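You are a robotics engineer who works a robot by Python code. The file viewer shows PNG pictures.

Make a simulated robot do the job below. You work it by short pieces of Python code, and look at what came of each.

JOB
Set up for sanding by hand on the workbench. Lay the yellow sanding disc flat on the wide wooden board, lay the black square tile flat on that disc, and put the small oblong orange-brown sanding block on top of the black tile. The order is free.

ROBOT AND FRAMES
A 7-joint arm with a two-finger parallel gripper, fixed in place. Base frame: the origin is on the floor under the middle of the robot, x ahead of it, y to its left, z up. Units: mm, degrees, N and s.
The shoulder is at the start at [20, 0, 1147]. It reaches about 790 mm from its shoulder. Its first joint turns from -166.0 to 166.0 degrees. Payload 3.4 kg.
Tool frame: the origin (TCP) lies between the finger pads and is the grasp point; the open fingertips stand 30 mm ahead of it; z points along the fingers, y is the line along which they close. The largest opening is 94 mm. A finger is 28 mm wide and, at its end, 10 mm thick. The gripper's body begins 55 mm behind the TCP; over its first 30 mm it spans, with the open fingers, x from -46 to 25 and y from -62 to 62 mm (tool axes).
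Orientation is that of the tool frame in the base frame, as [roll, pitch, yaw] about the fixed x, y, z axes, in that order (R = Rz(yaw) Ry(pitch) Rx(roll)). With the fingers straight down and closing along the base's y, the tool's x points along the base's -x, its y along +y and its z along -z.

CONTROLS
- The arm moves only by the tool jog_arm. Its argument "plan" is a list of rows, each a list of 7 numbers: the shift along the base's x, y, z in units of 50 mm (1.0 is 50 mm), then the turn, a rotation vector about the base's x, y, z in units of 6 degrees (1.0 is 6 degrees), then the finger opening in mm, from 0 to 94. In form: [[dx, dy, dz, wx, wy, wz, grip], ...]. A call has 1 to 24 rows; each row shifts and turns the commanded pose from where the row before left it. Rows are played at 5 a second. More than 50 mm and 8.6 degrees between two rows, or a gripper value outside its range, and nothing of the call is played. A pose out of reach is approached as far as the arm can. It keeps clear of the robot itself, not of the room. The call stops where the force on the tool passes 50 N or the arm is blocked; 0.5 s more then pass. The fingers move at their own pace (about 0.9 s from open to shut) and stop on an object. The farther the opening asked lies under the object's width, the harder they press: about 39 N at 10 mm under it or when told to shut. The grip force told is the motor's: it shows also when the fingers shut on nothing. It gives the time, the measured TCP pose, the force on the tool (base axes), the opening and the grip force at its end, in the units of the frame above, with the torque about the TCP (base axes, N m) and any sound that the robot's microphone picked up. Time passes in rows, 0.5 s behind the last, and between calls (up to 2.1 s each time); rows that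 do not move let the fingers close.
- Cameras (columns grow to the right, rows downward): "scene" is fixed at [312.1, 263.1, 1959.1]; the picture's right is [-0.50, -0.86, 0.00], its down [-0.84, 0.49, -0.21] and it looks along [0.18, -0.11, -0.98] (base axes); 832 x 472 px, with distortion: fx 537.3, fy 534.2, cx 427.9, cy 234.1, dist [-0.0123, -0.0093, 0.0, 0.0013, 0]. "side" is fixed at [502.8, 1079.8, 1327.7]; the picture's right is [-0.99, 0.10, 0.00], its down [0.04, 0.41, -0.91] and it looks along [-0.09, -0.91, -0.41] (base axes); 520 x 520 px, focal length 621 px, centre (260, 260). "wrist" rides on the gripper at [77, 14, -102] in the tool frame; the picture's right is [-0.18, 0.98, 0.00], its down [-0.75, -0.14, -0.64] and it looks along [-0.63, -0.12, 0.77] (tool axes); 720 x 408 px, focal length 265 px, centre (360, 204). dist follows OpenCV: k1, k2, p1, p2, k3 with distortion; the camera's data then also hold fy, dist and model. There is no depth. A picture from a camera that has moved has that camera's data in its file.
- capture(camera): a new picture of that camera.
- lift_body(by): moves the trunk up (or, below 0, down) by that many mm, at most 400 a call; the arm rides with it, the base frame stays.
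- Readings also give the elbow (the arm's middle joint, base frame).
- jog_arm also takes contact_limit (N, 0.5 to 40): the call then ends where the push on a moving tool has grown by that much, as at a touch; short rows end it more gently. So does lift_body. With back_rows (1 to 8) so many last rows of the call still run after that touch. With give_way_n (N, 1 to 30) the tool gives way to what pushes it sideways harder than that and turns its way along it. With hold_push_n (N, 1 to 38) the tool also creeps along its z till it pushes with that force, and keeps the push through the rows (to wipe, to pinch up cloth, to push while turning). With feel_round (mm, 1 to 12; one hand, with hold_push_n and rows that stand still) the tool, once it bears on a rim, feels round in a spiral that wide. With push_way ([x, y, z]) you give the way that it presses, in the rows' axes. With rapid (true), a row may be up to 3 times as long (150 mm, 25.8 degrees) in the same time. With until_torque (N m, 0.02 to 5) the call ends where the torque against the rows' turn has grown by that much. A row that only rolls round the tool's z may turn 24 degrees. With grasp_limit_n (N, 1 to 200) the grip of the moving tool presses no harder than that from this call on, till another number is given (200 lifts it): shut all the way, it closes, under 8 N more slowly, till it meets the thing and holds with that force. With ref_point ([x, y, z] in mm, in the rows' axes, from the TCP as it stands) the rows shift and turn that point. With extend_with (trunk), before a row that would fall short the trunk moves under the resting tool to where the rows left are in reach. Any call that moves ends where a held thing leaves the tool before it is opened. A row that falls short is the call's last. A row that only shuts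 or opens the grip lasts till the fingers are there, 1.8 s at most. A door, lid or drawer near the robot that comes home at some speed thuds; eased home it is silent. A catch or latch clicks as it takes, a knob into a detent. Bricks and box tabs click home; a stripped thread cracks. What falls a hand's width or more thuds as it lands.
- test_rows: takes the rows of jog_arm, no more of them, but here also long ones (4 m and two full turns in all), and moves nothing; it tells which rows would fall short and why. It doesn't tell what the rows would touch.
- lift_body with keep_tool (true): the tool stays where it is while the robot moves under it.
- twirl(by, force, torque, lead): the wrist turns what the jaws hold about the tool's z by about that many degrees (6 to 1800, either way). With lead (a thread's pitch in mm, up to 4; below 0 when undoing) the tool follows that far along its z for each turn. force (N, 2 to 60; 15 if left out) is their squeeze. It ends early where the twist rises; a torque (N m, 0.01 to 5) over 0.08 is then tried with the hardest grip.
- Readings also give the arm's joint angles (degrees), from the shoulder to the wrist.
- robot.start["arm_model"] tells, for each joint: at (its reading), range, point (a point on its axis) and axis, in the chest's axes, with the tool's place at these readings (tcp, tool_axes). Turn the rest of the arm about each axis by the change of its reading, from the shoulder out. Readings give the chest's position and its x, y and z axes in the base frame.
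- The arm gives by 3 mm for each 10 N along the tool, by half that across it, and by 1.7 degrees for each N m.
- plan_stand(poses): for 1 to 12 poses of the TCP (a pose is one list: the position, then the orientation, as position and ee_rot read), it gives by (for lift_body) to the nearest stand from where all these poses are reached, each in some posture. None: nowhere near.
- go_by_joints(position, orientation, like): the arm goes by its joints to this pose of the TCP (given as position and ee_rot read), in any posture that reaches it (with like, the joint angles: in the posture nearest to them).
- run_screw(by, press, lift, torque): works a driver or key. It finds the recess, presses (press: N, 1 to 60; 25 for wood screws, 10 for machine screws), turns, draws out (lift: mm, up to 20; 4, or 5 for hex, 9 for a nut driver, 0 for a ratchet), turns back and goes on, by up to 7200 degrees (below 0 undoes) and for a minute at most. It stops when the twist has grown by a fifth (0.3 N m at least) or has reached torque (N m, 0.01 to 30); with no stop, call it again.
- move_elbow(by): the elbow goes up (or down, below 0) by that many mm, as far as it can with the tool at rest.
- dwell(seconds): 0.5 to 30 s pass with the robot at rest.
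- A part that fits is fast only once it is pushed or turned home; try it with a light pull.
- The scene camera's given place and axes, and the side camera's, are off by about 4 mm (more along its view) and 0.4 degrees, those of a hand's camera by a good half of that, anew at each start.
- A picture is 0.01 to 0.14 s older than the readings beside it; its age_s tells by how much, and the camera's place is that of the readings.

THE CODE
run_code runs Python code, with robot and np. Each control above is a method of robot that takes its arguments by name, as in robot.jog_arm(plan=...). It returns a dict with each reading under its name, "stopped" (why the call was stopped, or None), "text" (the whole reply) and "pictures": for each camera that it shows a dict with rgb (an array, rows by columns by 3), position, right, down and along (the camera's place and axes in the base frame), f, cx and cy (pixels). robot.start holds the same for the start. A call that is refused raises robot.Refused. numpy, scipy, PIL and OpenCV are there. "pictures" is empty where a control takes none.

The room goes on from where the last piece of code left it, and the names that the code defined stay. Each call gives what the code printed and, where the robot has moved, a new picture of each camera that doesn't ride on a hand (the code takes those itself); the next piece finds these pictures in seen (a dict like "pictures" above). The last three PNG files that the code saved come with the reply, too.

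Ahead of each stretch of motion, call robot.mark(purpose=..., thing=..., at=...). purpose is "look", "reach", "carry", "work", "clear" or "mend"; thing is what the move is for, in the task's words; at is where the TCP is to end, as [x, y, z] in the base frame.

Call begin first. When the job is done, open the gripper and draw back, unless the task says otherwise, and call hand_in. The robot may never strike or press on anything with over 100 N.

Request:
begin()

```text
The code runs in /workdir/runs/start0.
time: 0.0
position: [258.9, 317.2, 1153.0]
ee_rot: [-179.9, -0.1, -180.0]
ft_force: [0.5, 0.1, -0.2]
moment: [0.01, 0.01, -0.01]
width: 93.7
grip_force: 0.0
joint angles: [-50.0, 21.0, 5.0, 93.7, 4.2, 65.3, 50.8]
elbow: [111.5, 113.3, 1437.8]
trunk travel left (down, up): [-266.0, 119.0]
chest position: [0.8, 1.3, 1145.7]
chest axes: [[1.0, 0.0, -0.0009], [0.0, 1.0, -0.0017], [0.0009, 0.0017, 1.0]]
at 0 s; pictures: scene, side
```

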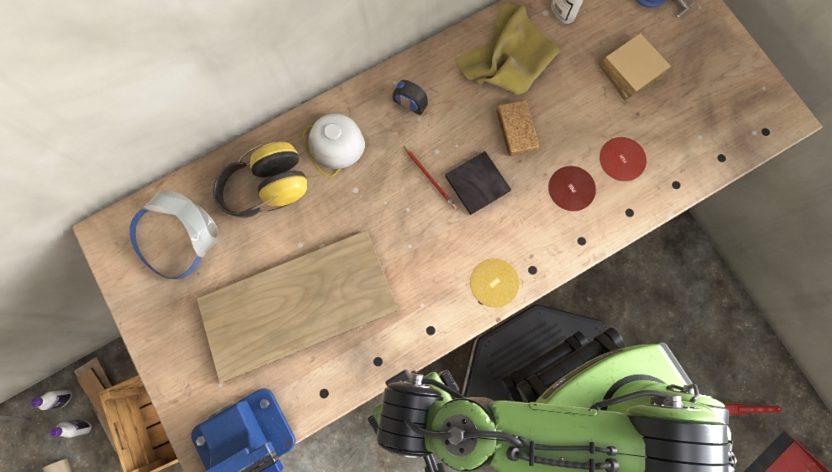

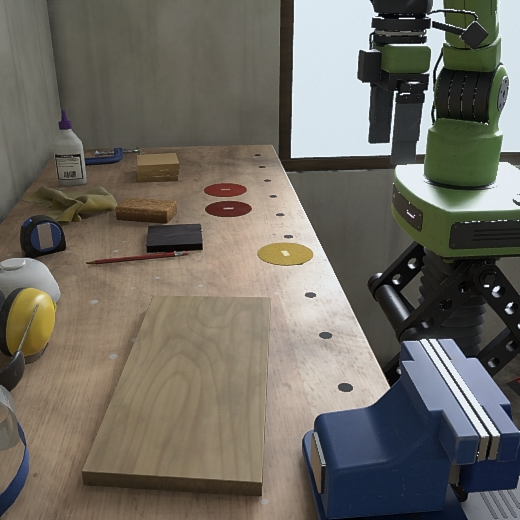

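```python
from PIL import Image
import cv2
print(robot.start.keys())
for k,v in robot.start.items():
    if k!='pictures': print(k, v)
P0=robot.start['pictures']
for n,p in P0.items():
    print(n,{k:v for k,v in p.items() if k!='rgb'})
def crop(p,box,s,name):
    im=Image.fromarray(p['rgb']).crop(box)
    im=im.resize((im.width*s,im.height*s),Image.BICUBIC); im.save(name)
crop(P0['scene'],(390,80,660,330),4,'a.png')
crop(P0['side'],(80,140,340,310),5,'b.png')
w=robot.capture(camera='wrist')
print(w['text'])
W0=w['pictures']['wrist']
print({k:v for k,v in W0.items() if k!='rgb'})
Image.fromarray(W0['rgb']).save('c.png')
```

```text
dict_keys(['stopped', 'text', 'time', 'position', 'ee_rot', 'ft_force', 'moment', 'width', 'grip_force', 'joint angles', 'elbow', 'trunk travel left (down, up)', 'chest position', 'chest axes', 'pictures', 'arm_model'])
stopped None
text time: 0.0
position: [258.9, 317.2, 1153.0]
ee_rot: [-179.9, -0.1, -180.0]
ft_force: [0.5, 0.1, -0.2]
moment: [0.01, 0.01, -0.01]
width: 93.7
grip_force: 0.0
joint angles: [-50.0, 21.0, 5.0, 93.7, 4.2, 65.3, 50.8]
elbow: [111.5, 113.3, 1437.8]
trunk travel left (down, up): [-266.0, 119.0]
chest position: [0.8, 1.3, 1145.7]
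chest axes: [[1.0, 0.0, -0.0009], [0.0, 1.0, -0.0017], [0.0009, 0.0017, 1.0]]
time 0.0
position [258.9, 317.2, 1153.0]
ee_rot [-179.9, -0.1, -180.0]
ft_force [0.5, 0.1, -0.2]
moment [0.01, 0.01, -0.01]
width 93.7
grip_force 0.0
joint angles [-50.0, 21.0, 5.0, 93.7, 4.2, 65.3, 50.8]
elbow [111.5, 113.3, 1437.8]
trunk travel left (down, up) [-266.0, 119.0]
chest position [0.8, 1.3, 1145.7]
chest axes [[1.0, 0.0, -0.0009], [0.0, 1.0, -0.0017], [0.0009, 0.0017, 1.0]]
arm_model {'at': [-49.97, 20.95, 4.98, 93.69, 4.19, 65.34, 50.81], 'range': [[-164.0, 164.0], [-84.0, 118.0], [-147.0, 147.0], [2.0, 147.0], [-84.0, 84.0], [-115.0, 115.0], [-172.0, 172.0]], 'point': [[19.1, -1.7, -153.5], [19.0, -2.0, 0.8], [41.1, 24.3, 91.0], [111.1, 112.1, 289.4], [215.9, 262.1, 244.1], [257.1, 312.7, 214.3], [257.2, 312.9, 144.3]], 'axis': [[0.0009, 0.0017, -1.0], [-0.7657, 0.6432, 0.0004], [0.2292, 0.2722, 0.9346], [-0.8149, 0.5787, 0.0313], [-0.263, -0.3211, -0.9098], [-0.775, 0.632, 0.0009], [0.0008, 0.0024, -1.0]], 'slides': [False, False, False, False, False, False, False], 'tcp': [257.3, 313.2, 9.3], 'tool_axes': [[-1.0, 0.0002, -0.0008], [0.0002, 1.0, 0.0024], [0.0008, 0.0024, -1.0]]}
scene {'position': array([ 312.1,  263.1, 1959.1]), 'right': array([-0.5047, -0.8633,  0.    ]), 'down': array([-0.8437,  0.4932, -0.2117]), 'along': array([ 0.1828, -0.1069, -0.9773]), 'f': 537.3, 'cx': 427.9, 'cy': 234.1, 'fy': 534.2, 'dist': array([-0.0123, -0.0093,  0.    ,  0.0013,  0.    ]), 'model': 'radial', 'age_s': 0.035}
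wrist {'position': array([ 183.3,  332.7, 1255. ]), 'right': array([ 0.1834,  0.9831, -0.001 ]), 'down': array([ 0.7543, -0.14  ,  0.6414]), 'along': array([ 0.6304, -0.1184, -0.7672]), 'f': 265.4, 'cx': 360.0, 'cy': 204.0, 'age_s': 0.045}
side {'position': array([ 502.8, 1079.8, 1327.7]), 'right': array([-0.9949,  0.1012,  0.    ]), 'down': array([ 0.0417,  0.4102, -0.9111]), 'along': array([-0.0922, -0.9064, -0.4123]), 'f': 620.8, 'cx': 260.0, 'cy': 260.0, 'age_s': 0.045}
taken
{'position': array([ 183.3,  332.7, 1255. ]), 'right': array([ 0.1834,  0.9831, -0.001 ]), 'down': array([ 0.7543, -0.14  ,  0.6414]), 'along': array([ 0.6304, -0.1184, -0.7672]), 'f': 265.4, 'cx': 360.0, 'cy': 204.0, 'age_s': 0.045}
at 0 s; pictures: a.png, b.png, c.png
```

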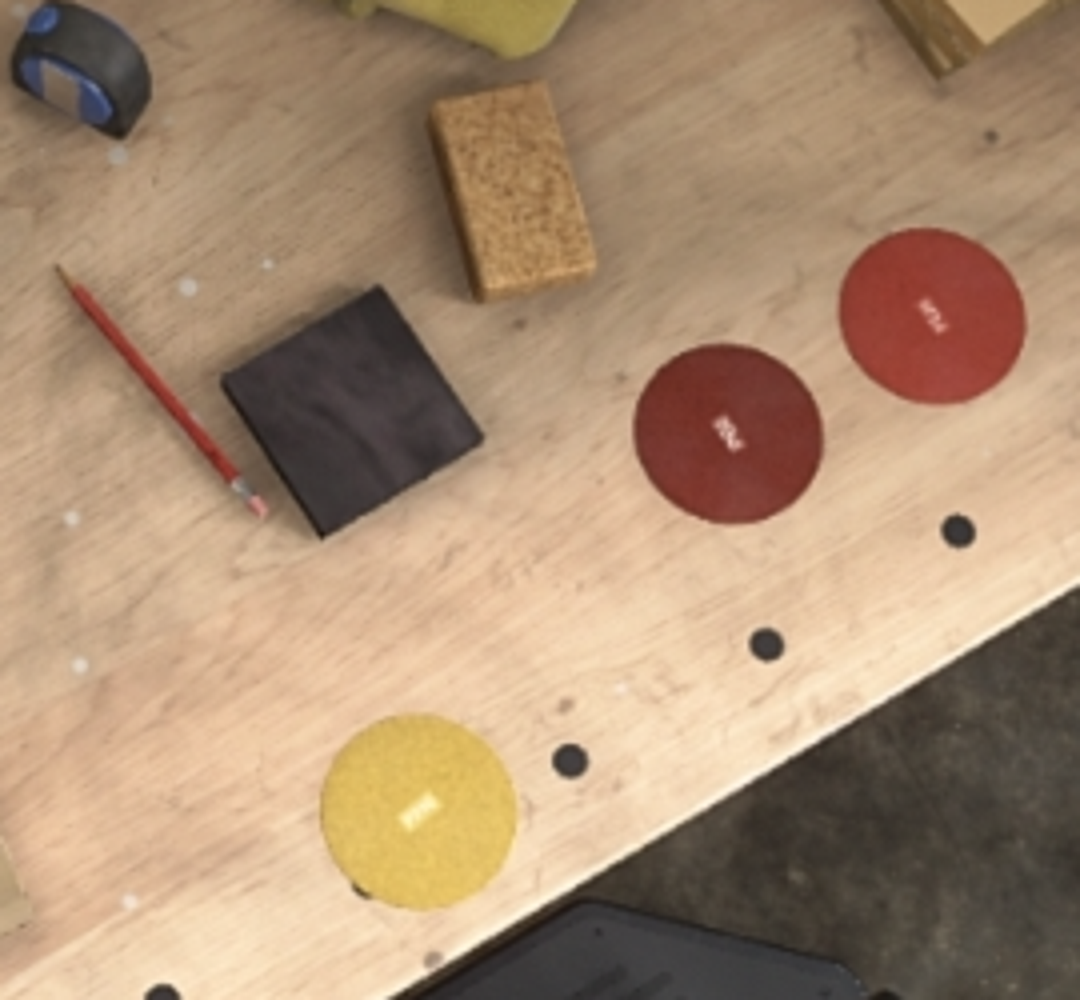

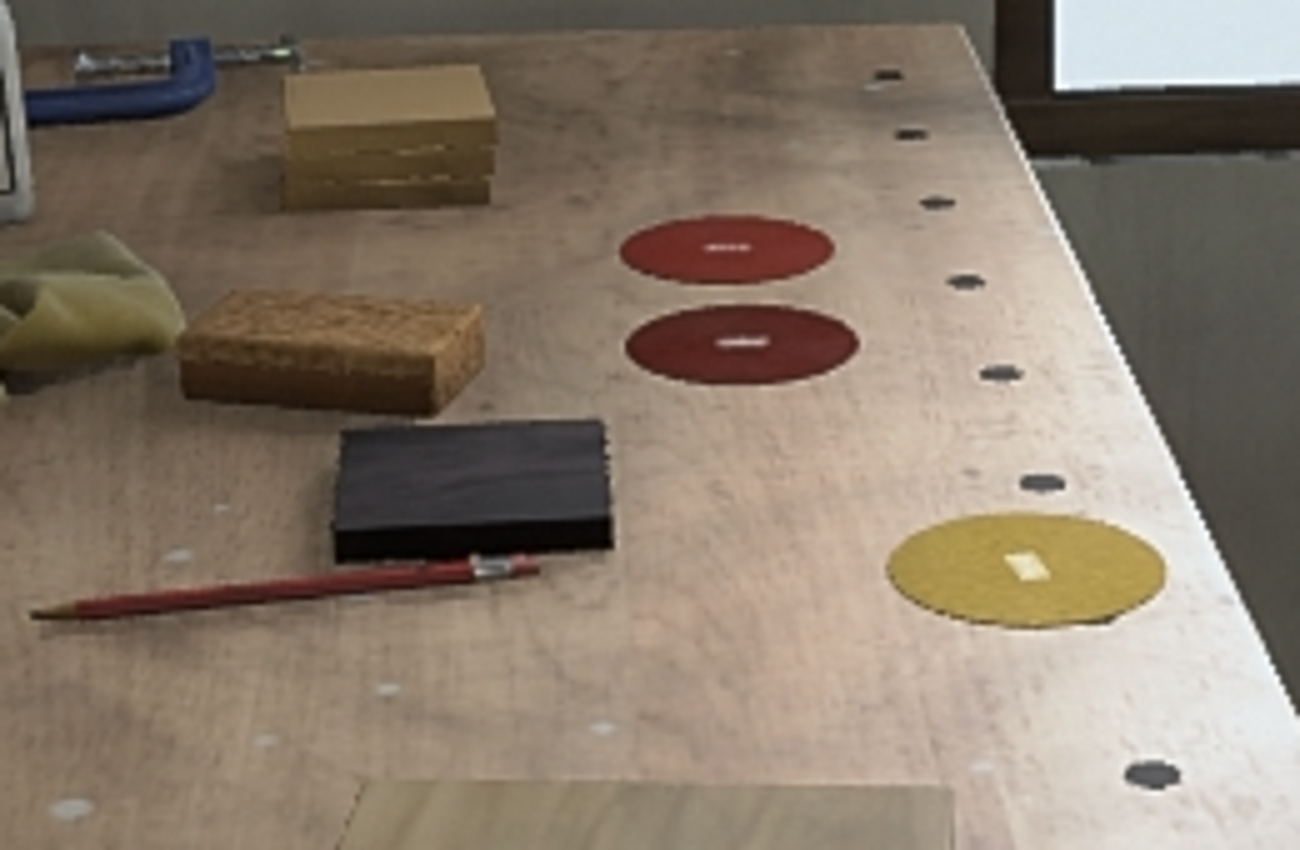

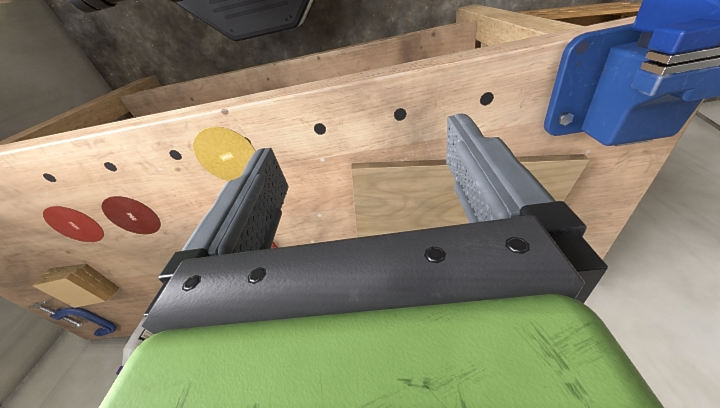

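```python
from scipy.spatial.transform import Rotation as Rot
np.set_printoptions(precision=2,suppress=True)
def ray(p,u,v):
    fy=p.get('fy',p['f'])
    if 'dist' in p:
        K=np.array([[p['f'],0,p['cx']],[0,fy,p['cy']],[0,0,1]])
        x,y=cv2.undistortPoints(np.array([[[u,v]]],float),K,np.array(p['dist'],float))[0,0]
    else:
        x,y=(u-p['cx'])/p['f'],(v-p['cy'])/fy
    d=np.array(p['right'])*x+np.array(p['down'])*y+np.array(p['along'])
    return np.array(p['position'],float),d/np.linalg.norm(d)
def onz(p,u,v,z):
    o,d=ray(p,u,v); return o+d*(z-o[2])/d[2]
def tri(*obs):
    A=np.zeros((3,3));b=np.zeros(3);rs=[ray(*o) for o in obs]
    for o,d in rs:
        M=np.eye(3)-np.outer(d,d);A+=M;b+=M@o
    X=np.linalg.solve(A,b)
    return X,[float(np.round(np.linalg.norm(np.cross(X-o,d)),1)) for o,d in rs]
def proj(p,X):
    X=np.atleast_2d(X)-np.array(p['position'])
    z=X@p['along'];x=X@p['right']/z;y=X@p['down']/z
    if 'dist' in p:
        k1,k2,p1,p2,k3=p['dist'];r=x*x+y*y;s=1+k1*r+k2*r*r+k3*r**3
        x,y=x*s+2*p1*x*y+p2*(r+2*x*x),y*s+p1*(r+2*y*y)+2*p2*x*y
    return np.c_[p['cx']+p['f']*x,p['cy']+p.get('fy',p['f'])*y]
S,D=P0['scene'],P0['side']
a=lambda x,y:(S,390+x/4,80+y/4)
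b=lambda x,y:(D,80+x/5,140+y/5)
pts={'disc':(a(419,812),b(1027,567),(W0,227,157)),'dred':(a(728,433),b(742,343),(W0,132,216)),'red':(a(932,315),b(727,248),(W0,74,225)),
'h1':(a(570,761),b(1042,483),(W0,176,155)),'h2':(a(766,644),b(1000,373),(W0,110.5,166.5)),'h3':(a(958,531),b(966,282),(W0,50,177.5)),
'h-1':((S,431,330.5),b(1152,775),(W0,320,129)),'h-2':((S,378,362),(D,325.5,335.5),(W0,400,115)),'h-3':((S,324,393.5),(D,345,387.5),(W0,486.5,99)),
'tileA':(a(222,381),b(335,531)),'tileB':(a(380,286),b(342,431)),'tileC':(a(485,437),b(604,420)),'tileD':(a(325,535),b(612,516)),
'blkA':(a(432,103),b(180,340)),'blkB':(a(545,80),b(235,291)),'blkC':(a(597,268),b(484,305)),'blkD':(a(483,293),b(436,355)),
'brd1':((S,197,298),(D,83,472)),'brd2':((S,369,231),(D,152,296)),'brd3':((S,397,308),(D,270.5,297.5)),'brd4':((S,220,380),(D,262,482))}
for k,o in pts.items(): print(k,*tri(*o[:2]), *(tri(*o) if len(o)>2 else ()))
```

```text
disc [357.08  80.93 884.3 ] [1.2, 1.2] [356.52  81.77 882.76] [2.2, 1.7, 2.8]
dred [ 444.98 -163.    885.19] [1.4, 1.4] [ 444.19 -163.94  881.55] [2.6, 2.9, 4.0]
red [ 444.92 -291.94  885.84] [1.5, 1.5] [ 444.14 -293.64  882.01] [2.8, 2.9, 3.9]
h1 [340.49   1.39 883.53] [1.4, 1.4] [339.65   1.8  881.22] [2.6, 2.2, 3.4]
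h2 [ 340.94 -117.47  884.4 ] [1.5, 1.5] [ 339.8  -118.03  881.33] [2.8, 2.5, 3.8]
h3 [ 340.67 -236.64  884.2 ] [1.5, 1.5] [ 339.76 -237.56  880.95] [2.6, 2.7, 3.6]
h-1 [340.15 239.17 882.45] [1.2, 1.2] [339.25 240.61 881.45] [2.7, 1.4, 3.3]
h-2 [340.08 359.3  882.24] [0.9, 0.9] [339.23 360.31 881.79] [2.1, 0.8, 2.5]
h-3 [340.43 478.69 882.1 ] [1.1, 1.1] [339.22 479.58 881.68] [2.5, 0.8, 2.9]
tileA [600.21  52.05 896.45] [0.6, 0.6]
tileB [603.63 -46.06 896.61] [0.5, 0.5]
tileC [504.7  -49.26 896.24] [1.6, 1.6]
tileD [502.35  49.11 896.8 ] [0.7, 0.7]
blkA [ 672.39 -119.5   910.33] [1.7, 1.7]
blkB [ 654.84 -178.17  910.28] [0.4, 0.4]
blkC [ 550.94 -143.4   912.42] [0.8, 0.8]
blkD [568.79 -85.26 912.23] [1.0, 1.0]
brd1 [626.93 606.9  898.01] [1.9, 1.9]
brd2 [578.32 246.63 896.78] [1.6, 1.6]
brd3 [408.75 275.27 901.  ] [3.3, 3.3]
brd4 [459.64 636.81 898.07] [3.8, 3.8]
at 0 s; pictures: none, as the robot has not moved
```

```python
ZB=882.5
def discfit(p,z,roi=None):
    hsv=cv2.cvtColor(p['rgb'],cv2.COLOR_RGB2HSV)
    m=((hsv[...,0]>19)&(hsv[...,0]<32)&(hsv[...,1]>105)).astype(np.uint8)
    mm=np.zeros_like(m);x0,y0,x1,y1=roi;mm[y0:y1,x0:x1]=m[y0:y1,x0:x1]
    c=max(cv2.findContours(mm,cv2.RETR_EXTERNAL,cv2.CHAIN_APPROX_NONE)[0],key=cv2.contourArea)[:,0]
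    X=np.array([onz(p,u,v,z)[:2] for u,v in c])
    s=np.linalg.lstsq(np.c_[2*X,np.ones(len(X))],(X**2).sum(1),rcond=None)[0]
    r=np.sqrt(s[2]+s[0]**2+s[1]**2)
    return s[:2],2*r,np.std(np.linalg.norm(X-s[:2],axis=1))
print(discfit(S,ZB,(460,250,530,315)),discfit(D,ZB,(250,235,320,272)))
print('edge scene',[onz(*a(x,y),ZB) for x,y in [(390,998),(580,887),(1078,578)]],onz(S,821,127,ZB),onz(S,297,441,ZB))
print('edge side',[onz(*b(x,y),ZB) for x,y in [(963,27),(1298,710)]],onz(D,388,385,ZB))
print('edge wrist',[onz(W0,u,v,ZB) for u,v in [(0,152),(240,101),(560,38)]])
print('pencil',onz(*a(57,266),ZB+3),onz(*a(262,514),ZB+3))
print('chest',[onz(S,u,v,990) for u,v in [(540,395),(600,358),(663,343),(690,385)]])
print('vise',[onz(S,u,v,ZB+10) for u,v in [(268,388),(296,440),(192,432)]])
crop(S,(340,280,780,472),3,'a.png')
crop(D,(320,0,520,400),3,'b.png')
crop(W0,(120,20,620,330),3,'c.png')
```

```text
(array([359.62,  80.46]), np.float64(96.13436748926459), np.float64(0.6068029759133708)) (array([356.37,  76.32]), np.float64(95.25885233811898), np.float64(1.41819845770003))
edge scene [array([286.77, 141.63, 882.5 ]), array([285.67,  30.99, 882.5 ]), array([ 290.24, -276.86,  882.5 ])] [ 290.65 -708.03  882.5 ] [290.13 564.   882.5 ]
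edge side [array([ 283.78, -707.62,  882.5 ]), array([284.21, 199.7 , 882.5 ])] [286.88 479.77 882.5 ]
edge wrist [array([ 281.  , -262.49,  882.5 ]), array([276.73, 146.18, 882.5 ]), array([277.87, 558.92, 882.5 ])]
pencil [703.31  92.51 885.5 ] [531.12  68.98 885.5 ]
chest [array([147.36, 134.32, 990.  ]), array([146.96,   9.07, 990.  ]), array([ 111.97, -101.98,  990.  ]), array([  28.77, -100.66,  990.  ])]
vise [array([404.28, 564.62, 892.5 ]), array([292.87, 562.01, 892.5 ]), array([404.47, 726.39, 892.5 ])]
at 0 s; pictures: a.png, b.png, c.png
```

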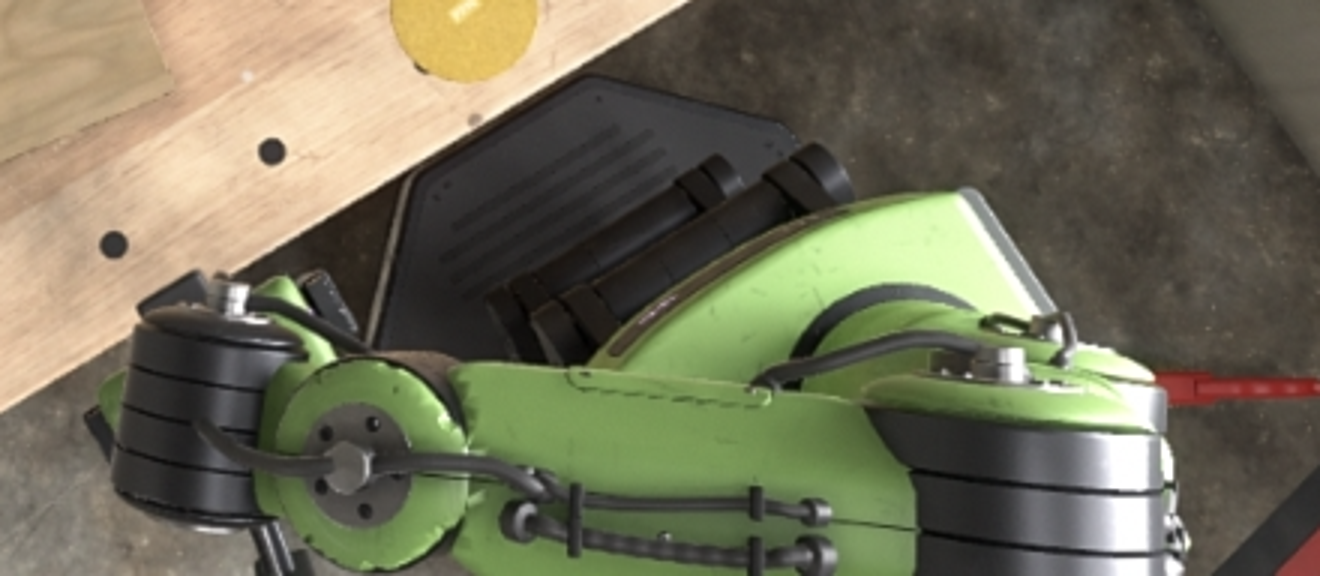

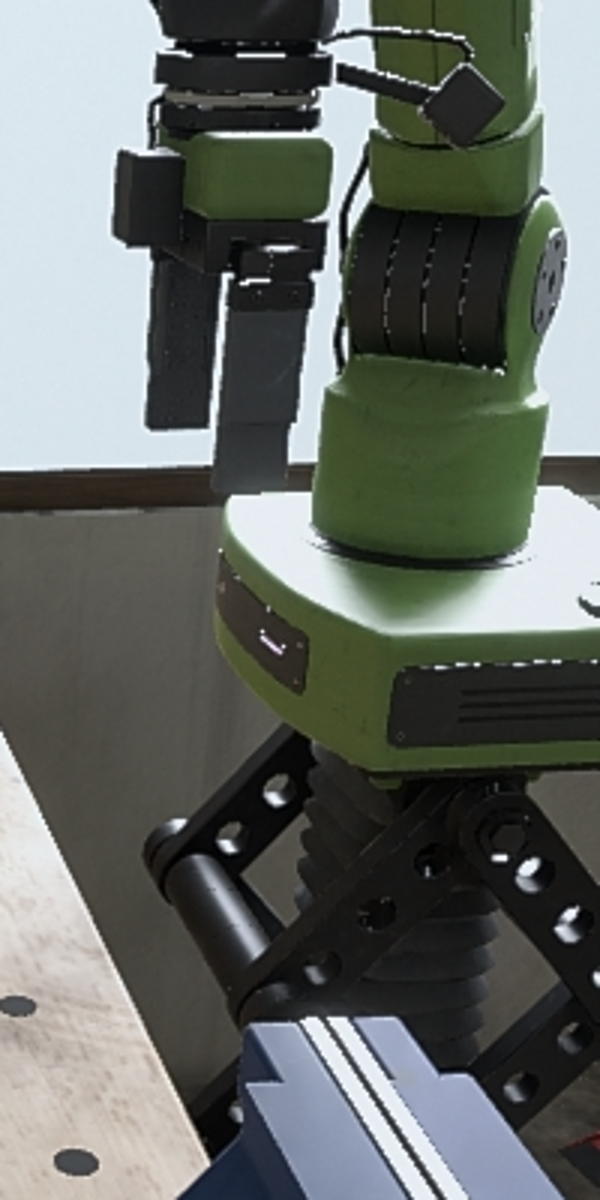

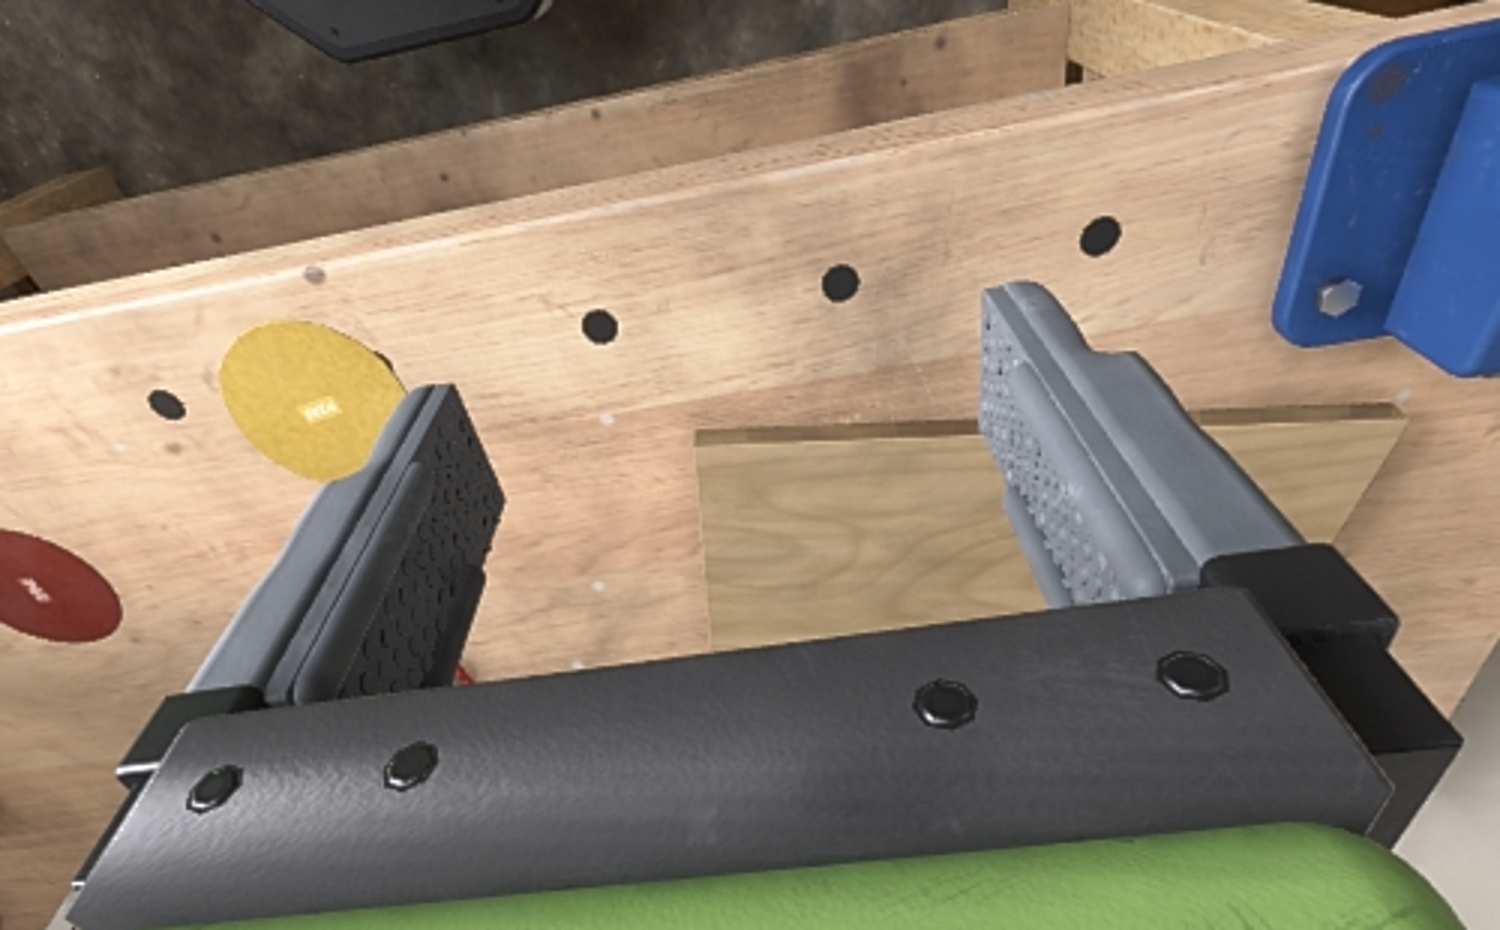

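```python
from scipy.optimize import least_squares
AM=robot.start['arm_model']
q0=np.array(AM['at']);rng=np.array(AM['range'])
def fk(q,chest=np.array([0.8,1.3,1145.7]),pts=False):
    R=np.eye(3);t=np.zeros(3);ps=[]
    for i in range(7):
        ax=np.array(AM['axis'][i]);ax/=np.linalg.norm(ax);p=np.array(AM['point'][i])
        ps.append(R@p+t+chest)
        Ri=Rot.from_rotvec(ax*np.radians(q[i]-q0[i])).as_matrix()
        t=t+R@(p-Ri@p);R=R@Ri
    P=R@np.array(AM['tcp'])+t+chest;Rt=R@np.array(AM['tool_axes']).T
    return (P,Rt,np.array(ps)) if pts else (P,Rt)
def ik(P,Rt,qi,chest=np.array([0.8,1.3,1145.7]),w=0.02):
    def f(q):
        p,r=fk(q,chest)
        return np.r_[p-P,200*Rot.from_matrix(r@Rt.T).as_rotvec(),w*(q-qi)]
    s=least_squares(f,np.clip(qi,rng[:,0]+.1,rng[:,1]-.1),bounds=(rng[:,0],rng[:,1]))
    return s.x,np.linalg.norm(s.fun[:6])
def Rof(e): return Rot.from_euler('xyz',e,degrees=True).as_matrix()
def eul(R): return Rot.from_matrix(R).as_euler('xyz',degrees=True)
def ori(head,tilt,s):
    # fingers point along heading, tilt below level; closing axis in the upright plane; s=+1: tool y is up
    h,t=np.radians(head),np.radians(tilt)
    z=np.array([np.cos(h)*np.cos(t),np.sin(h)*np.cos(t),-np.sin(t)])
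    y=s*np.array([np.cos(h)*np.sin(t),np.sin(h)*np.sin(t),np.cos(t)])
    return np.c_[np.cross(y,z),y,z]
# gripper shape from the wrist picture
R0=Rof(robot.start['ee_rot']);T0=np.array(robot.start['position'])
def toolpt(u,v,ax,val):
    o,d=ray(W0,u,v);o=R0.T@(o-T0);d=R0.T@d
    return o+d*(val-o[ax])/d[ax]
c=lambda x,y:(120+x/3,20+y/3)
print('body',toolpt(*c(188,720),2,-55),toolpt(*c(1245,588),2,-55),toolpt(*c(1392,790),0,25),toolpt(*c(1245,588),0,25))
print('green',toolpt(575,296,0,25),toolpt(660,405,0,25),toolpt(150,335,0,25),toolpt(100,405,0,25))
print('finger',[toolpt(*c(*x),0,14) for x in [(984,290),(1030,281),(1048,292),(1088,350),(1135,352),(1270,545),(1170,590),(455,385),(418,387)]])
print('finger z30',[toolpt(*c(*x),2,30) for x in [(984,290),(981,432),(455,385),(505,498)]])
print(ori(0,0,1),ori(0,0,-1))
for y in (82,150,220,300):
  for head in (0,-20,-40,-60):
    for tilt in (0,20):
      R=ori(head,tilt,1);P=np.array([250,y,885.])
      q,e=ik(P,R,q0)
      r=robot.plan_stand(poses=[list(P)+list(eul(R))])
      print(y,head,tilt,q.round(),round(e,1),r['text'][:150].replace('\n',' | '))
```

```text
body [ 26.16 -44.37 -55.  ] [ 25.69  48.73 -55.  ] [ 25.    48.98 -73.12] [ 25.    49.19 -54.35]
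green [ 25.    46.06 -75.43] [ 25.    47.29 -91.86] [ 25.   -41.74 -75.27] [ 25.   -43.63 -87.95]
finger [array([14.  , 50.79, 33.88]), array([14.  , 58.7 , 34.24]), array([14.  , 60.05, 28.76]), array([14.  , 59.19,  7.31]), array([14.  , 64.78,  4.54]), array([ 14.  ,  61.61, -38.52]), array([ 14.  ,  49.91, -43.02]), array([ 14.  , -46.75,  33.03]), array([ 14.  , -54.77,  35.  ])]
finger z30 [array([15.77, 49.78, 30.  ]), array([-12.63,  49.94,  30.  ]), array([ 15.39, -45.35,  30.  ]), array([-10.69, -45.4 ,  30.  ])]
[[-0.  0.  1.]
 [ 1.  0.  0.]
 [ 0.  1. -0.]] [[ 0. -0.  1.]
 [-1. -0.  0.]
 [ 0. -1. -0.]]
82 0 0 [ -69.  112.  -50.  147.  -84. -115.   95.] 109.0 by: None
82 0 20 [-119.  118.  -80.  147.  -49.  -29.  172.] 97.4 by: None
82 -20 0 [-123.  118.  -89.  147.  -49.   -8.  172.] 135.4 by: None
82 -20 20 [-116.  118.  -91.  147.  -59.  -12.  172.] 86.3 by: None
82 -40 0 [-119.  118.  -95.  147.  -54.    4.  172.] 138.5 by: 100.0
82 -40 20 [-109.  118. -101.  147.  -67.    0.  172.] 92.5 by: 100.0
82 -60 0 [-81. 107. -12.  79.  84.  61. 172.] 54.3 by: 0.0
82 -60 20 [-64.  89.   7.  87.  84.  46. 172.] 81.8 by: 0.0
150 0 0 [ -72.  101.  -43.  147.  -84. -115.   82.] 103.8 by: None
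150 0 20 [-126.  118.  -87.  147.  -54.  -25.  172.] 73.6 by: None
150 -20 0 [-129.  118.  -93.  147.  -52.   -7.  172.] 130.7 by: None
150 -20 20 [-122.  118.  -98.  147.  -64.  -10.  172.] 80.4 by: 100.0
150 -40 0 [-92. 106. -12.  78.  84.  53. 172.] 53.7 by: 0.0
150 -40 20 [-74.  86.  10.  91.  84.  36. 172.] 74.6 by: 0.0
150 -60 0 [-86. 102. -13.  77.  84.  62. 172.] 17.4 by: 0.0
150 -60 20 [-73.  89.   3.  80.  84.  51. 172.] 48.5 by: 0.0
220 0 0 [-134.  118.  -91.  147.  -49.  -23.  172.] 120.6 by: None
220 0 20 [-129.  118.  -93.  147.  -59.  -26.  172.] 65.5 by: 100.0
220 -20 0 [-99. 104. -11.  78.  84.  40. 172.] 53.6 by: None
220 -20 20 [-80.  83.  14.  96.  84.  22. 172.] 63.8 by: 0.0
220 -40 0 [-96. 102. -12.  75.  84.  50. 172.] 14.2 by: None
220 -40 20 [-81.  86.   7.  83.  84.  38. 172.] 37.3 by: 0.0
220 -60 0 [-97. 110. -37.  63.  75.  82. 161.] 0.0 by: None
220 -60 20 [-80.  88.   1.  73.  84.  54. 172.] 11.2 by: 0.0
300 0 0 [-134.  118.  -96.  140.  -50.  -21.  172.] 131.3 by: None
300 0 20 [-82.  80.  17. 101.  84.   2. 172.] 45.0 by: None
300 -20 0 [-101.  101.  -11.   74.   84.   35.  172.] 8.1 by: None
300 -20 20 [-86.  84.  11.  86.  84.  21. 172.] 20.0 by: -200.0
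300 -40 0 [-104.  112.  -43.   55.   70.   76.  160.] 0.0 by: None
300 -40 20 [-91.  87.  -5.  73.  76.  45. 172.] 0.0 by: -100.0
300 -60 0 [-94. 118. -69.  38.  42. 112. 172.] 3.5 by: None
300 -60 20 [-94. 100. -37.  52.  61.  87. 168.] 0.0 by: 0.0
at 0 s; pictures: scene, side
```

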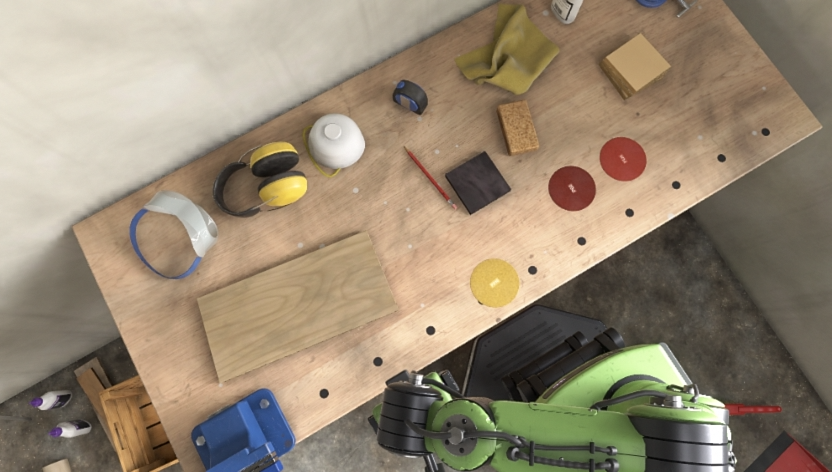

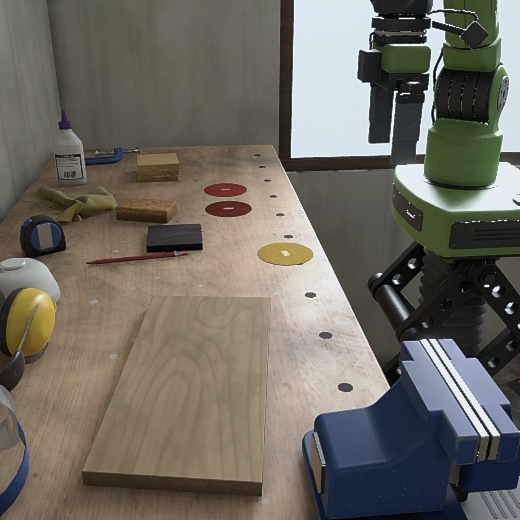

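```python
def longrows(P,R,way):
    rows=[]
    for P2,R2,g in way:
        rows.append(list((np.array(P2)-P)/50)+list(np.degrees(Rot.from_matrix(R2@R.T).as_rotvec())/6)+[g]);P=np.array(P2,float);R=R2
    return [[float(x) for x in r] for r in rows]
for y in (82,150,220,300):
  for head in (0,-20,-40,-60):
    for tilt in (0,15,30):
      R=ori(head,tilt,-1);P=np.array([250,y,885.+tilt*0.8])
      q,e=ik(P,R,q0)
      r=robot.plan_stand(poses=[list(P)+list(eul(R))])
      print(y,head,tilt,q.round(),round(e,1),r['text'][:150].replace('\n',' | '))
r=robot.test_rows(plan=longrows(T0,R0,[([380,80,915],ori(-40,90,-1),20),([320,150,915],ori(-40,90,-1),20),([230,180,930],ori(-40,20,-1),30),([250,150,885],ori(-40,0,-1),30)]))
print(r)
```

```text
82 0 0 [-118.  118.    1.  140.   62.    6.   80.] 0.5 by: None
82 0 15 [-146.  118.  -22.  147.   16.  -15.   69.] 17.4 by: None
82 0 30 [-137.  114.  -39.  147.    0.  -24.   48.] 54.9 by: None
82 -20 0 [-107.  104.   -6.  132.   55.   16.   60.] 0.0 by: None
82 -20 15 [-100.   94.   -4.  146.   54.   -1.   63.] 0.0 by: None
82 -20 30 [-120.   95.  -45.  147.    0.  -14.   36.] 22.9 by: None
82 -40 0 [-98.  97. -11. 121.  49.  31.  45.] 0.0 by: None
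82 -40 15 [-90.  83.  -7. 134.  47.  16.  46.] 0.0 by: 100.0
82 -40 30 [-82.  71.  -4. 144.  46.   3.  43.] 0.0 by: None
82 -60 0 [-91.  94. -19. 109.  41.  49.  35.] 0.0 by: 0.0
82 -60 15 [-83.  80. -12. 121.  41.  35.  38.] 0.0 by: -100.0
82 -60 30 [-75.  66.  -7. 131.  39.  22.  38.] 0.0 by: -100.0
150 0 0 [-116.  108.   -6.  133.   63.    8.   61.] 0.0 by: None
150 0 15 [-109.   98.   -5.  147.   64.  -10.   65.] 0.0 by: None
150 0 30 [-130.   99.  -48.  147.    0.  -25.   31.] 22.2 by: None
150 -20 0 [-108.   98.  -11.  121.   55.   24.   43.] 0.0 by: None
150 -20 15 [-101.   85.   -7.  134.   54.    9.   44.] 0.0 by: 100.0
150 -20 30 [-91.  72.  -3. 144.  52.  -4.  39.] 0.0 by: None
150 -40 0 [-103.   95.  -19.  108.   47.   43.   31.] 0.0 by: 0.0
150 -40 15 [-95.  81. -12. 120.  47.  29.  33.] 0.0 by: -100.0
150 -40 30 [-86.  67.  -6. 130.  44.  17.  32.] 0.0 by: -100.0
150 -60 0 [-100.   97.  -31.   95.   33.   64.   28.] 0.0 by: 0.0
150 -60 15 [-90.  81. -19. 107.  39.  49.  29.] 0.0 by: -100.0
150 -60 30 [-82.  67. -11. 117.  38.  37.  31.] 0.0 by: -100.0
220 0 0 [-115.  101.  -13.  121.   62.   12.   43.] 0.0 by: None
220 0 15 [-107.   88.   -9.  134.   61.   -3.   42.] 0.0 by: None
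220 0 30 [-97.  73.  -5. 143.  58. -16.  33.] 0.0 by: None
220 -20 0 [-112.   97.  -20.  107.   53.   32.   28.] 0.0 by: None
220 -20 15 [-104.   82.  -13.  119.   52.   19.   28.] 0.0 by: -100.0
220 -20 30 [-94.  68.  -7. 128.  49.   8.  24.] 0.0 by: -100.0
220 -40 0 [-110.  100.  -33.   93.   38.   57.   22.] 0.0 by: None
220 -40 15 [-101.   83.  -21.  104.   43.   42.   22.] 0.0 by: 0.0
220 -40 30 [-92.  68. -13. 114.  42.  30.  22.] 0.0 by: 0.0
220 -60 0 [-103.  103.  -48.   78.   11.   81.   32.] 0.0 by: 100.0
220 -60 15 [-98.  87. -34.  90.  27.  66.  26.] 0.0 by: 0.0
220 -60 30 [-89.  71. -20. 100.  33.  52.  25.] 0.0 by: 0.0
300 0 0 [-116.   99.  -23.  105.   57.   18.   24.] 0.0 by: None
300 0 15 [-108.   84.  -16.  117.   56.    5.   21.] 0.0 by: None
300 0 30 [-98.  69. -10. 124.  51.  -4.  12.] 0.0 by: 0.0
300 -20 0 [-117.  102.  -36.   89.   42.   46.   16.] 0.0 by: None
300 -20 15 [-108.   85.  -24.  100.   46.   32.   14.] 0.0 by: None
300 -20 30 [-99.  70. -16. 109.  43.  22.  11.] 0.0 by: 0.0
300 -40 0 [-112.  107.  -55.   71.   13.   75.   26.] 0.0 by: None
300 -40 15 [-108.   91.  -40.   83.   27.   61.   18.] 0.0 by: 0.0
300 -40 30 [-99.  75. -27.  93.  33.  48.  15.] 0.0 by: 0.0
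300 -60 0 [-93. 106. -56.  46. -12. 104.  48.] 0.0 by: None
300 -60 15 [-97.  94. -49.  64.   1.  86.  38.] 0.0 by: 0.0
300 -60 30 [-95.  80. -37.  78.  15.  71.  29.] 0.0 by: -100.0
{'stopped': None, 'text': "would fall short: row 3, 4 (row 3: the arm would meet the robot's body; short by 45.0 mm and 32.0 degrees; another posture of the arm reaches the last pose; with extend_with the robot looks for a place from which the rows are in reach)", 'would fall short': "row 3, 4 (row 3: the arm would meet the robot's body; short by 45.0 mm and 32.0 degrees; another posture of the arm reaches the last pose; with extend_with the robot looks for a place from which the rows are in reach)", 'pictures': {}}
at 0 s; pictures: scene, side
```

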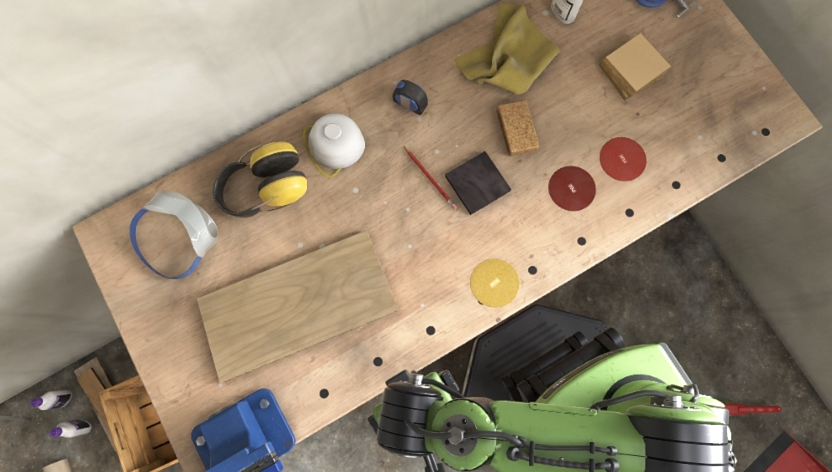

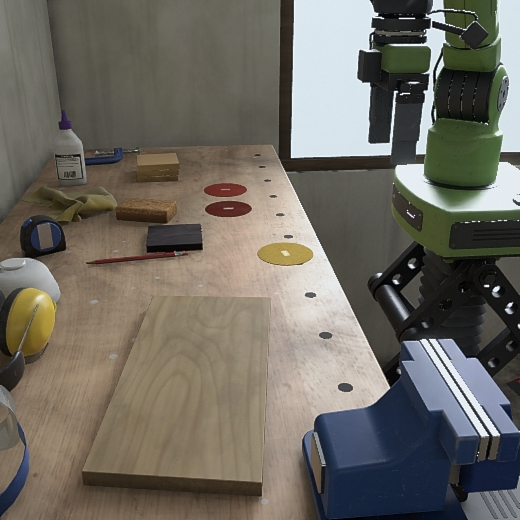

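```python
import time
t=time.time()
def tst(way,P=None,R=None):
    r=robot.test_rows(plan=longrows(T0 if P is None else P,R0 if R is None else R,way));return r['text']
for y in (120,180,240,300,360):
  for head in (0,-15,-30,-45):
    for tilt in (0,15):
      R=ori(head,tilt,-1);C=np.array([297,y,884.])
      P=C+ori(head,0,-1)[:,2]*50-R[:,2]*102
      pre=P-R[:,2]*35
      way=[([380,80,915],ori(head,90,-1),20),([320,y,915],ori(head,90,-1),20),(pre+[10,0,45],ori(head,50,-1),30),(pre,R,30),(P,R,30)]
      print(y,head,tilt,tst(way)[:130])
print(time.time()-t)
```

```text
120 0 0 would fall short: row 3, 4, 5 (row 3: joint 4 at its end (1 is at the shoulder); short by 62.0 mm and 24.0 degrees; no clear postu
120 0 15 would fall short: row 3, 4, 5 (row 3: joint 4 at its end (1 is at the shoulder); short by 65.0 mm and 24.0 degrees; no clear postu
120 -15 0 would fall short: row 3, 4, 5 (row 3: joint 4 at its end (1 is at the shoulder); short by 51.0 mm and 20.0 degrees; no clear postu
120 -15 15 would fall short: row 3, 4, 5 (row 3: joint 4 at its end (1 is at the shoulder); short by 54.0 mm and 20.0 degrees; no clear postu
120 -30 0 would fall short: row 3, 4, 5 (row 3: the arm would meet the robot's body; short by 16.0 mm and 6.0 degrees; the last pose is in r
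120 -30 15 would fall short: row 4, 5 (row 4: the arm would meet the robot's body; short by 44.0 mm and 33.0 degrees; the last pose is in rea
120 -45 0 would fall short: row 3, 4, 5 (row 3: the arm would meet the robot's body; short by 15.0 mm and 6.0 degrees; the last pose is in r
120 -45 15 would fall short: row 4, 5 (row 4: the arm would meet the robot's body; short by 32.0 mm and 24.0 degrees; the last pose is in rea
180 0 0 would fall short: row 3, 4, 5 (row 3: joint 4 at its end (1 is at the shoulder); short by 41.0 mm and 16.0 degrees; no clear postu
180 0 15 would fall short: row 3, 4, 5 (row 3: joint 4 at its end (1 is at the shoulder); short by 44.0 mm and 16.0 degrees; no clear postu
180 -15 0 would fall short: row 3, 4, 5 (row 3: the arm would meet the robot's body; short by 15.0 mm and 6.0 degrees; no clear posture reac
180 -15 15 would fall short: row 4, 5 (row 4: the arm would meet the robot's body; short by 36.0 mm and 28.0 degrees; the last pose is in rea
180 -30 0 would fall short: row 4, 5 (row 4: the arm would meet the robot's body; short by 46.0 mm and 50.0 degrees; another posture of the 
180 -30 15 would fall short: row 4, 5 (row 4: the arm would meet the robot's body; short by 25.0 mm and 20.0 degrees; the last pose is in rea
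180 -45 0 would fall short: row 4 (row 4: the arm would meet the robot's body; short by 8.0 mm and 8.0 degrees; no clear posture reaches the
180 -45 15 every row is in reach
240 0 0 would fall short: row 3, 4, 5 (row 3: the arm would meet the robot's body; short by 8.0 mm and 3.0 degrees; no clear posture reach
240 0 15 would fall short: row 4, 5 (row 4: the arm would meet the robot's body; short by 41.0 mm and 31.0 degrees; no clear posture reache
240 -15 0 would fall short: row 4, 5 (row 4: the arm would meet the robot's body; short by 40.0 mm and 43.0 degrees; no clear posture reache
240 -15 15 would fall short: row 4, 5 (row 4: the arm would meet the robot's body; short by 22.0 mm and 17.0 degrees; the last pose is in rea
240 -30 0 would fall short: row 4, 5 (row 4: the arm would meet the robot's body; short by 13.0 mm and 14.0 degrees; no clear posture reache
240 -30 15 every row is in reach
240 -45 0 would fall short: row 4, 5 (row 4: the arm would meet the robot's body; short by 18.0 mm and 19.0 degrees; the last pose is in rea
240 -45 15 would fall short: row 4 (row 4: the arm would meet the robot's body; short by 5.0 mm and 4.0 degrees; another posture of the arm r
300 0 0 would fall short: row 4, 5 (row 4: the arm would meet the robot's body; short by 20.0 mm and 22.0 degrees; no clear posture reache
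300 0 15 would fall short: row 4 (row 4: the arm would meet the robot's body; short by 8.0 mm and 6.0 degrees; no clear posture reaches the
300 -15 0 would fall short: row 4, 5 (row 4: the arm would meet the robot's body; short by 17.0 mm and 18.0 degrees; no clear posture reache
300 -15 15 would fall short: row 4 (row 4: the arm would meet the robot's body; short by 5.0 mm and 3.0 degrees; the last pose is in reach wi
300 -30 0 would fall short: row 4, 5 (row 4: the arm would meet the robot's body; short by 21.0 mm and 23.0 degrees; no clear posture reache
300 -30 15 would fall short: row 4 (row 4: the arm would meet the robot's body; short by 9.0 mm and 7.0 degrees; another posture of the arm r
300 -45 0 would fall short: row 4, 5 (row 4: the arm would meet the robot's body; short by 28.0 mm and 31.0 degrees; the last pose is in rea
300 -45 15 would fall short: row 4, 5 (row 4: the arm would meet the robot's body; short by 19.0 mm and 14.0 degrees; the last pose is in rea
360 0 0 would fall short: row 4, 5 (row 4: the arm would meet the robot's body; short by 20.0 mm and 22.0 degrees; no clear posture reache
360 0 15 would fall short: row 4 (row 4: the arm would meet the robot's body; short by 7.0 mm and 6.0 degrees; the last pose is in reach wi
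360 -15 0 would fall short: row 4, 5 (row 4: the arm would meet the robot's body; short by 22.0 mm and 24.0 degrees; the last pose is in rea
360 -15 15 would fall short: row 4, 5 (row 4: the arm would meet the robot's body; short by 14.0 mm and 11.0 degrees; no clear posture reache
360 -30 0 would fall short: row 4, 5 (row 4: the arm would meet the robot's body; short by 30.0 mm and 33.0 degrees; the last pose is in rea
360 -30 15 would fall short: row 4, 5 (row 4: the arm would meet the robot's body; short by 23.0 mm and 18.0 degrees; the last pose is in rea
360 -45 0 would fall short: row 4, 5 (row 4: the arm is stretched; short by 21.0 mm and 23.0 degrees; the last pose is in reach with the tru
360 -45 15 every row is in reach
21.120206356048584
at 0 s; pictures: scene, side
```

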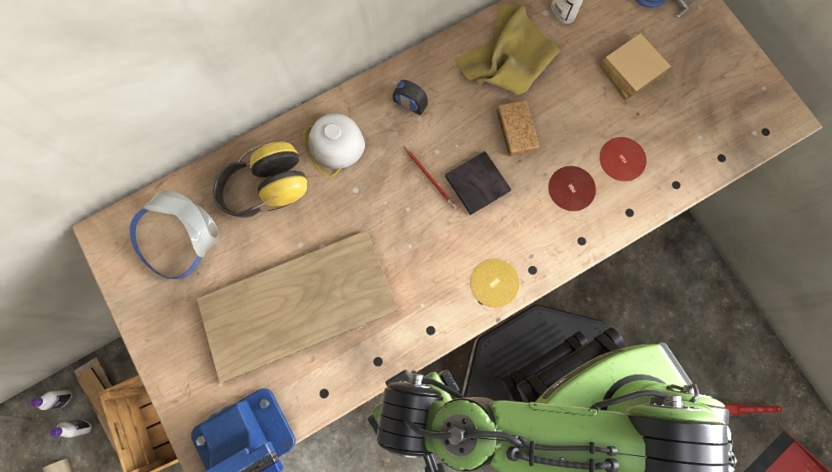

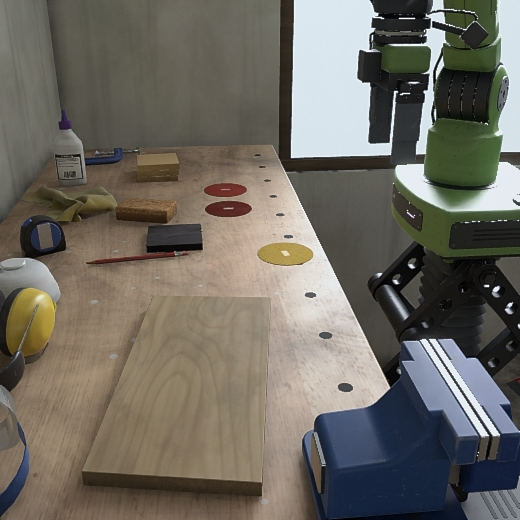

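```python
import re
def short(s):
    if s.startswith('every'): return 'OK'
    m=re.search(r'row ([\d, ]+) \(row \d+: (.*?); short by ([\d.]+) mm and ([\d.]+)',s)
    return f"{m[1].replace(' ','')}:{'body' if 'body' in m[2] else m[2][:8]}:{m[3]}" if m else s[:60]
for dz in (80,150,220):
 for y in (150,220,290,350):
  out=[]
  for head in (0,-15,-30,-45):
    for tilt in (0,12):
      R=ori(head,tilt,-1);C=np.array([297,y,884.+dz])
      P=C+ori(head,0,-1)[:,2]*50-R[:,2]*102
      pre=P-R[:,2]*35
      way=[([380,80,915+dz],ori(head,90,-1),20),([320,y,915+dz],ori(head,90,-1),20),(pre+[20,0,45],ori(head,50,-1),30),(pre,R,30),(P,R,30)]
      out.append(f"h{head}t{tilt} "+short(tst(way)))
  print(dz,y,' | '.join(out))
```

```text
80 150 h0t0 3,4,5:joint 4 :44.0 | h0t12 3,4,5:joint 4 :44.0 | h-15t0 3,4,5:joint 4 :27.0 | h-15t12 3,4,5:joint 4 :23.0 | h-30t0 4,5:body:25.0 | h-30t12 4,5:body:4.0 | h-45t0 OK | h-45t12 OK
80 220 h0t0 3,4,5:body:11.0 | h0t12 3,4,5:joint 4 :6.0 | h-15t0 4,5:body:21.0 | h-15t12 4,5:body:3.0 | h-30t0 4,5:body:14.0 | h-30t12 4:body:4.0 | h-45t0 4,5:body:13.0 | h-45t12 4:body:5.0
80 290 h0t0 4,5:body:19.0 | h0t12 4,5:body:9.0 | h-15t0 4,5:body:19.0 | h-15t12 4:body:10.0 | h-30t0 4,5:body:21.0 | h-30t12 4,5:body:15.0 | h-45t0 4,5:body:27.0 | h-45t12 4,5:body:24.0
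80 350 h0t0 4,5:body:19.0 | h0t12 4,5:body:10.0 | h-15t0 4,5:body:24.0 | h-15t12 4,5:body:15.0 | h-30t0 4,5:body:30.0 | h-30t12 4,5:body:29.0 | h-45t0 OK | h-45t12 OK
150 150 h0t0 3,4,5:joint 4 :33.0 | h0t12 3,4,5:joint 4 :27.0 | h-15t0 3,4,5:joint 4 :7.0 | h-15t12 4,5:joint 4 :46.0 | h-30t0 4:body:4.0 | h-30t12 OK | h-45t0 4:body:3.0 | h-45t12 OK
150 220 h0t0 4,5:joint 4 :47.0 | h0t12 4,5:joint 4 :41.0 | h-15t0 4,5:body:16.0 | h-15t12 4:body:4.0 | h-30t0 4,5:body:16.0 | h-30t12 4:body:9.0 | h-45t0 4,5:body:19.0 | h-45t12 4:body:15.0
150 290 h0t0 4,5:body:19.0 | h0t12 4,5:body:9.0 | h-15t0 4,5:body:22.0 | h-15t12 4,5:body:14.0 | h-30t0 4,5:body:24.0 | h-30t12 4,5:body:20.0 | h-45t0 4,5:body:32.0 | h-45t12 4,5:body:34.0
150 350 h0t0 4,5:body:22.0 | h0t12 4,5:body:14.0 | h-15t0 4,5:body:25.0 | h-15t12 4,5:body:19.0 | h-30t0 4,5:body:34.0 | h-30t12 4,5:body:34.0 | h-45t0 OK | h-45t12 OK
220 150 h0t0 3,4,5:joint 4 :10.0 | h0t12 4,5:joint 4 :47.0 | h-15t0 4,5:joint 4 :38.0 | h-15t12 4,5:joint 4 :28.0 | h-30t0 4:body:10.0 | h-30t12 4:body:10.0 | h-45t0 4:body:12.0 | h-45t12 4:body:5.0
220 220 h0t0 4,5:body:36.0 | h0t12 4,5:body:33.0 | h-15t0 4,5:body:19.0 | h-15t12 4:body:12.0 | h-30t0 4,5:body:21.0 | h-30t12 4,5:body:19.0 | h-45t0 4,5:body:27.0 | h-45t12 4,5:body:29.0
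220 290 h0t0 4,5:body:19.0 | h0t12 4,5:body:14.0 | h-15t0 4,5:body:24.0 | h-15t12 4,5:body:20.0 | h-30t0 4,5:body:32.0 | h-30t12 4,5:body:34.0 | h-45t0 4,5:body:43.0 | h-45t12 4,5:body:43.0
220 350 h0t0 4,5:body:22.0 | h0t12 4,5:body:15.0 | h-15t0 4,5:body:30.0 | h-15t12 4,5:body:29.0 | h-30t0 4,5:body:47.0 | h-30t12 4,5:body:43.0 | h-45t0 OK | h-45t12 OK
at 0 s; pictures: scene, side
```

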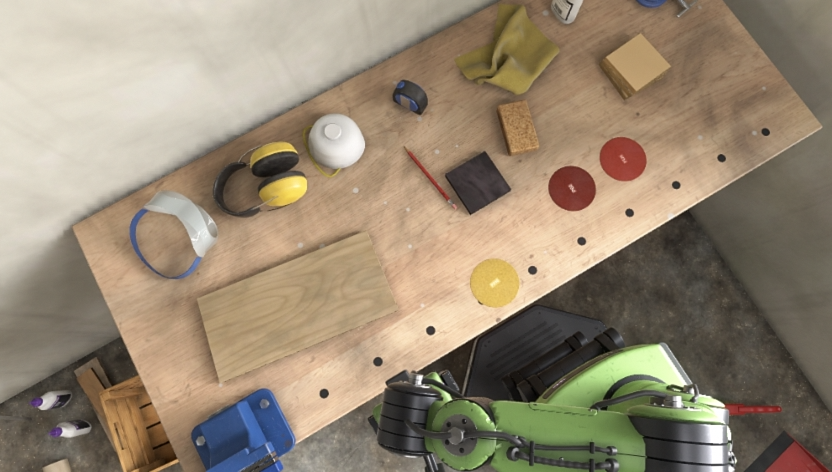

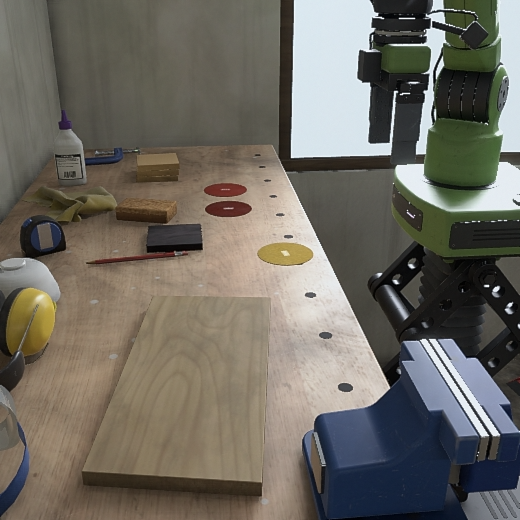

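```python
sh=np.array([20,0,0.])
for sg in (1,-1):
    way=[]
    for k in range(1,(13 if sg>0 else 22)):
        Rz=Rot.from_euler('z',sg*k*(8 if sg>0 else 10),degrees=True).as_matrix()
        way.append((sh+Rz@(T0-sh),Rz@R0,50))
    print(sg,tst(way))
```

```text
1 would fall short: row 8, 9, 10, 11, 12 (row 8: the arm would meet the robot's body; short by 45.0 mm and 7.0 degrees; another posture of the arm reaches the last pose; with extend_with the robot looks for a place from which the rows are in reach)
-1 every row is in reach
at 0 s; pictures: scene, side
```

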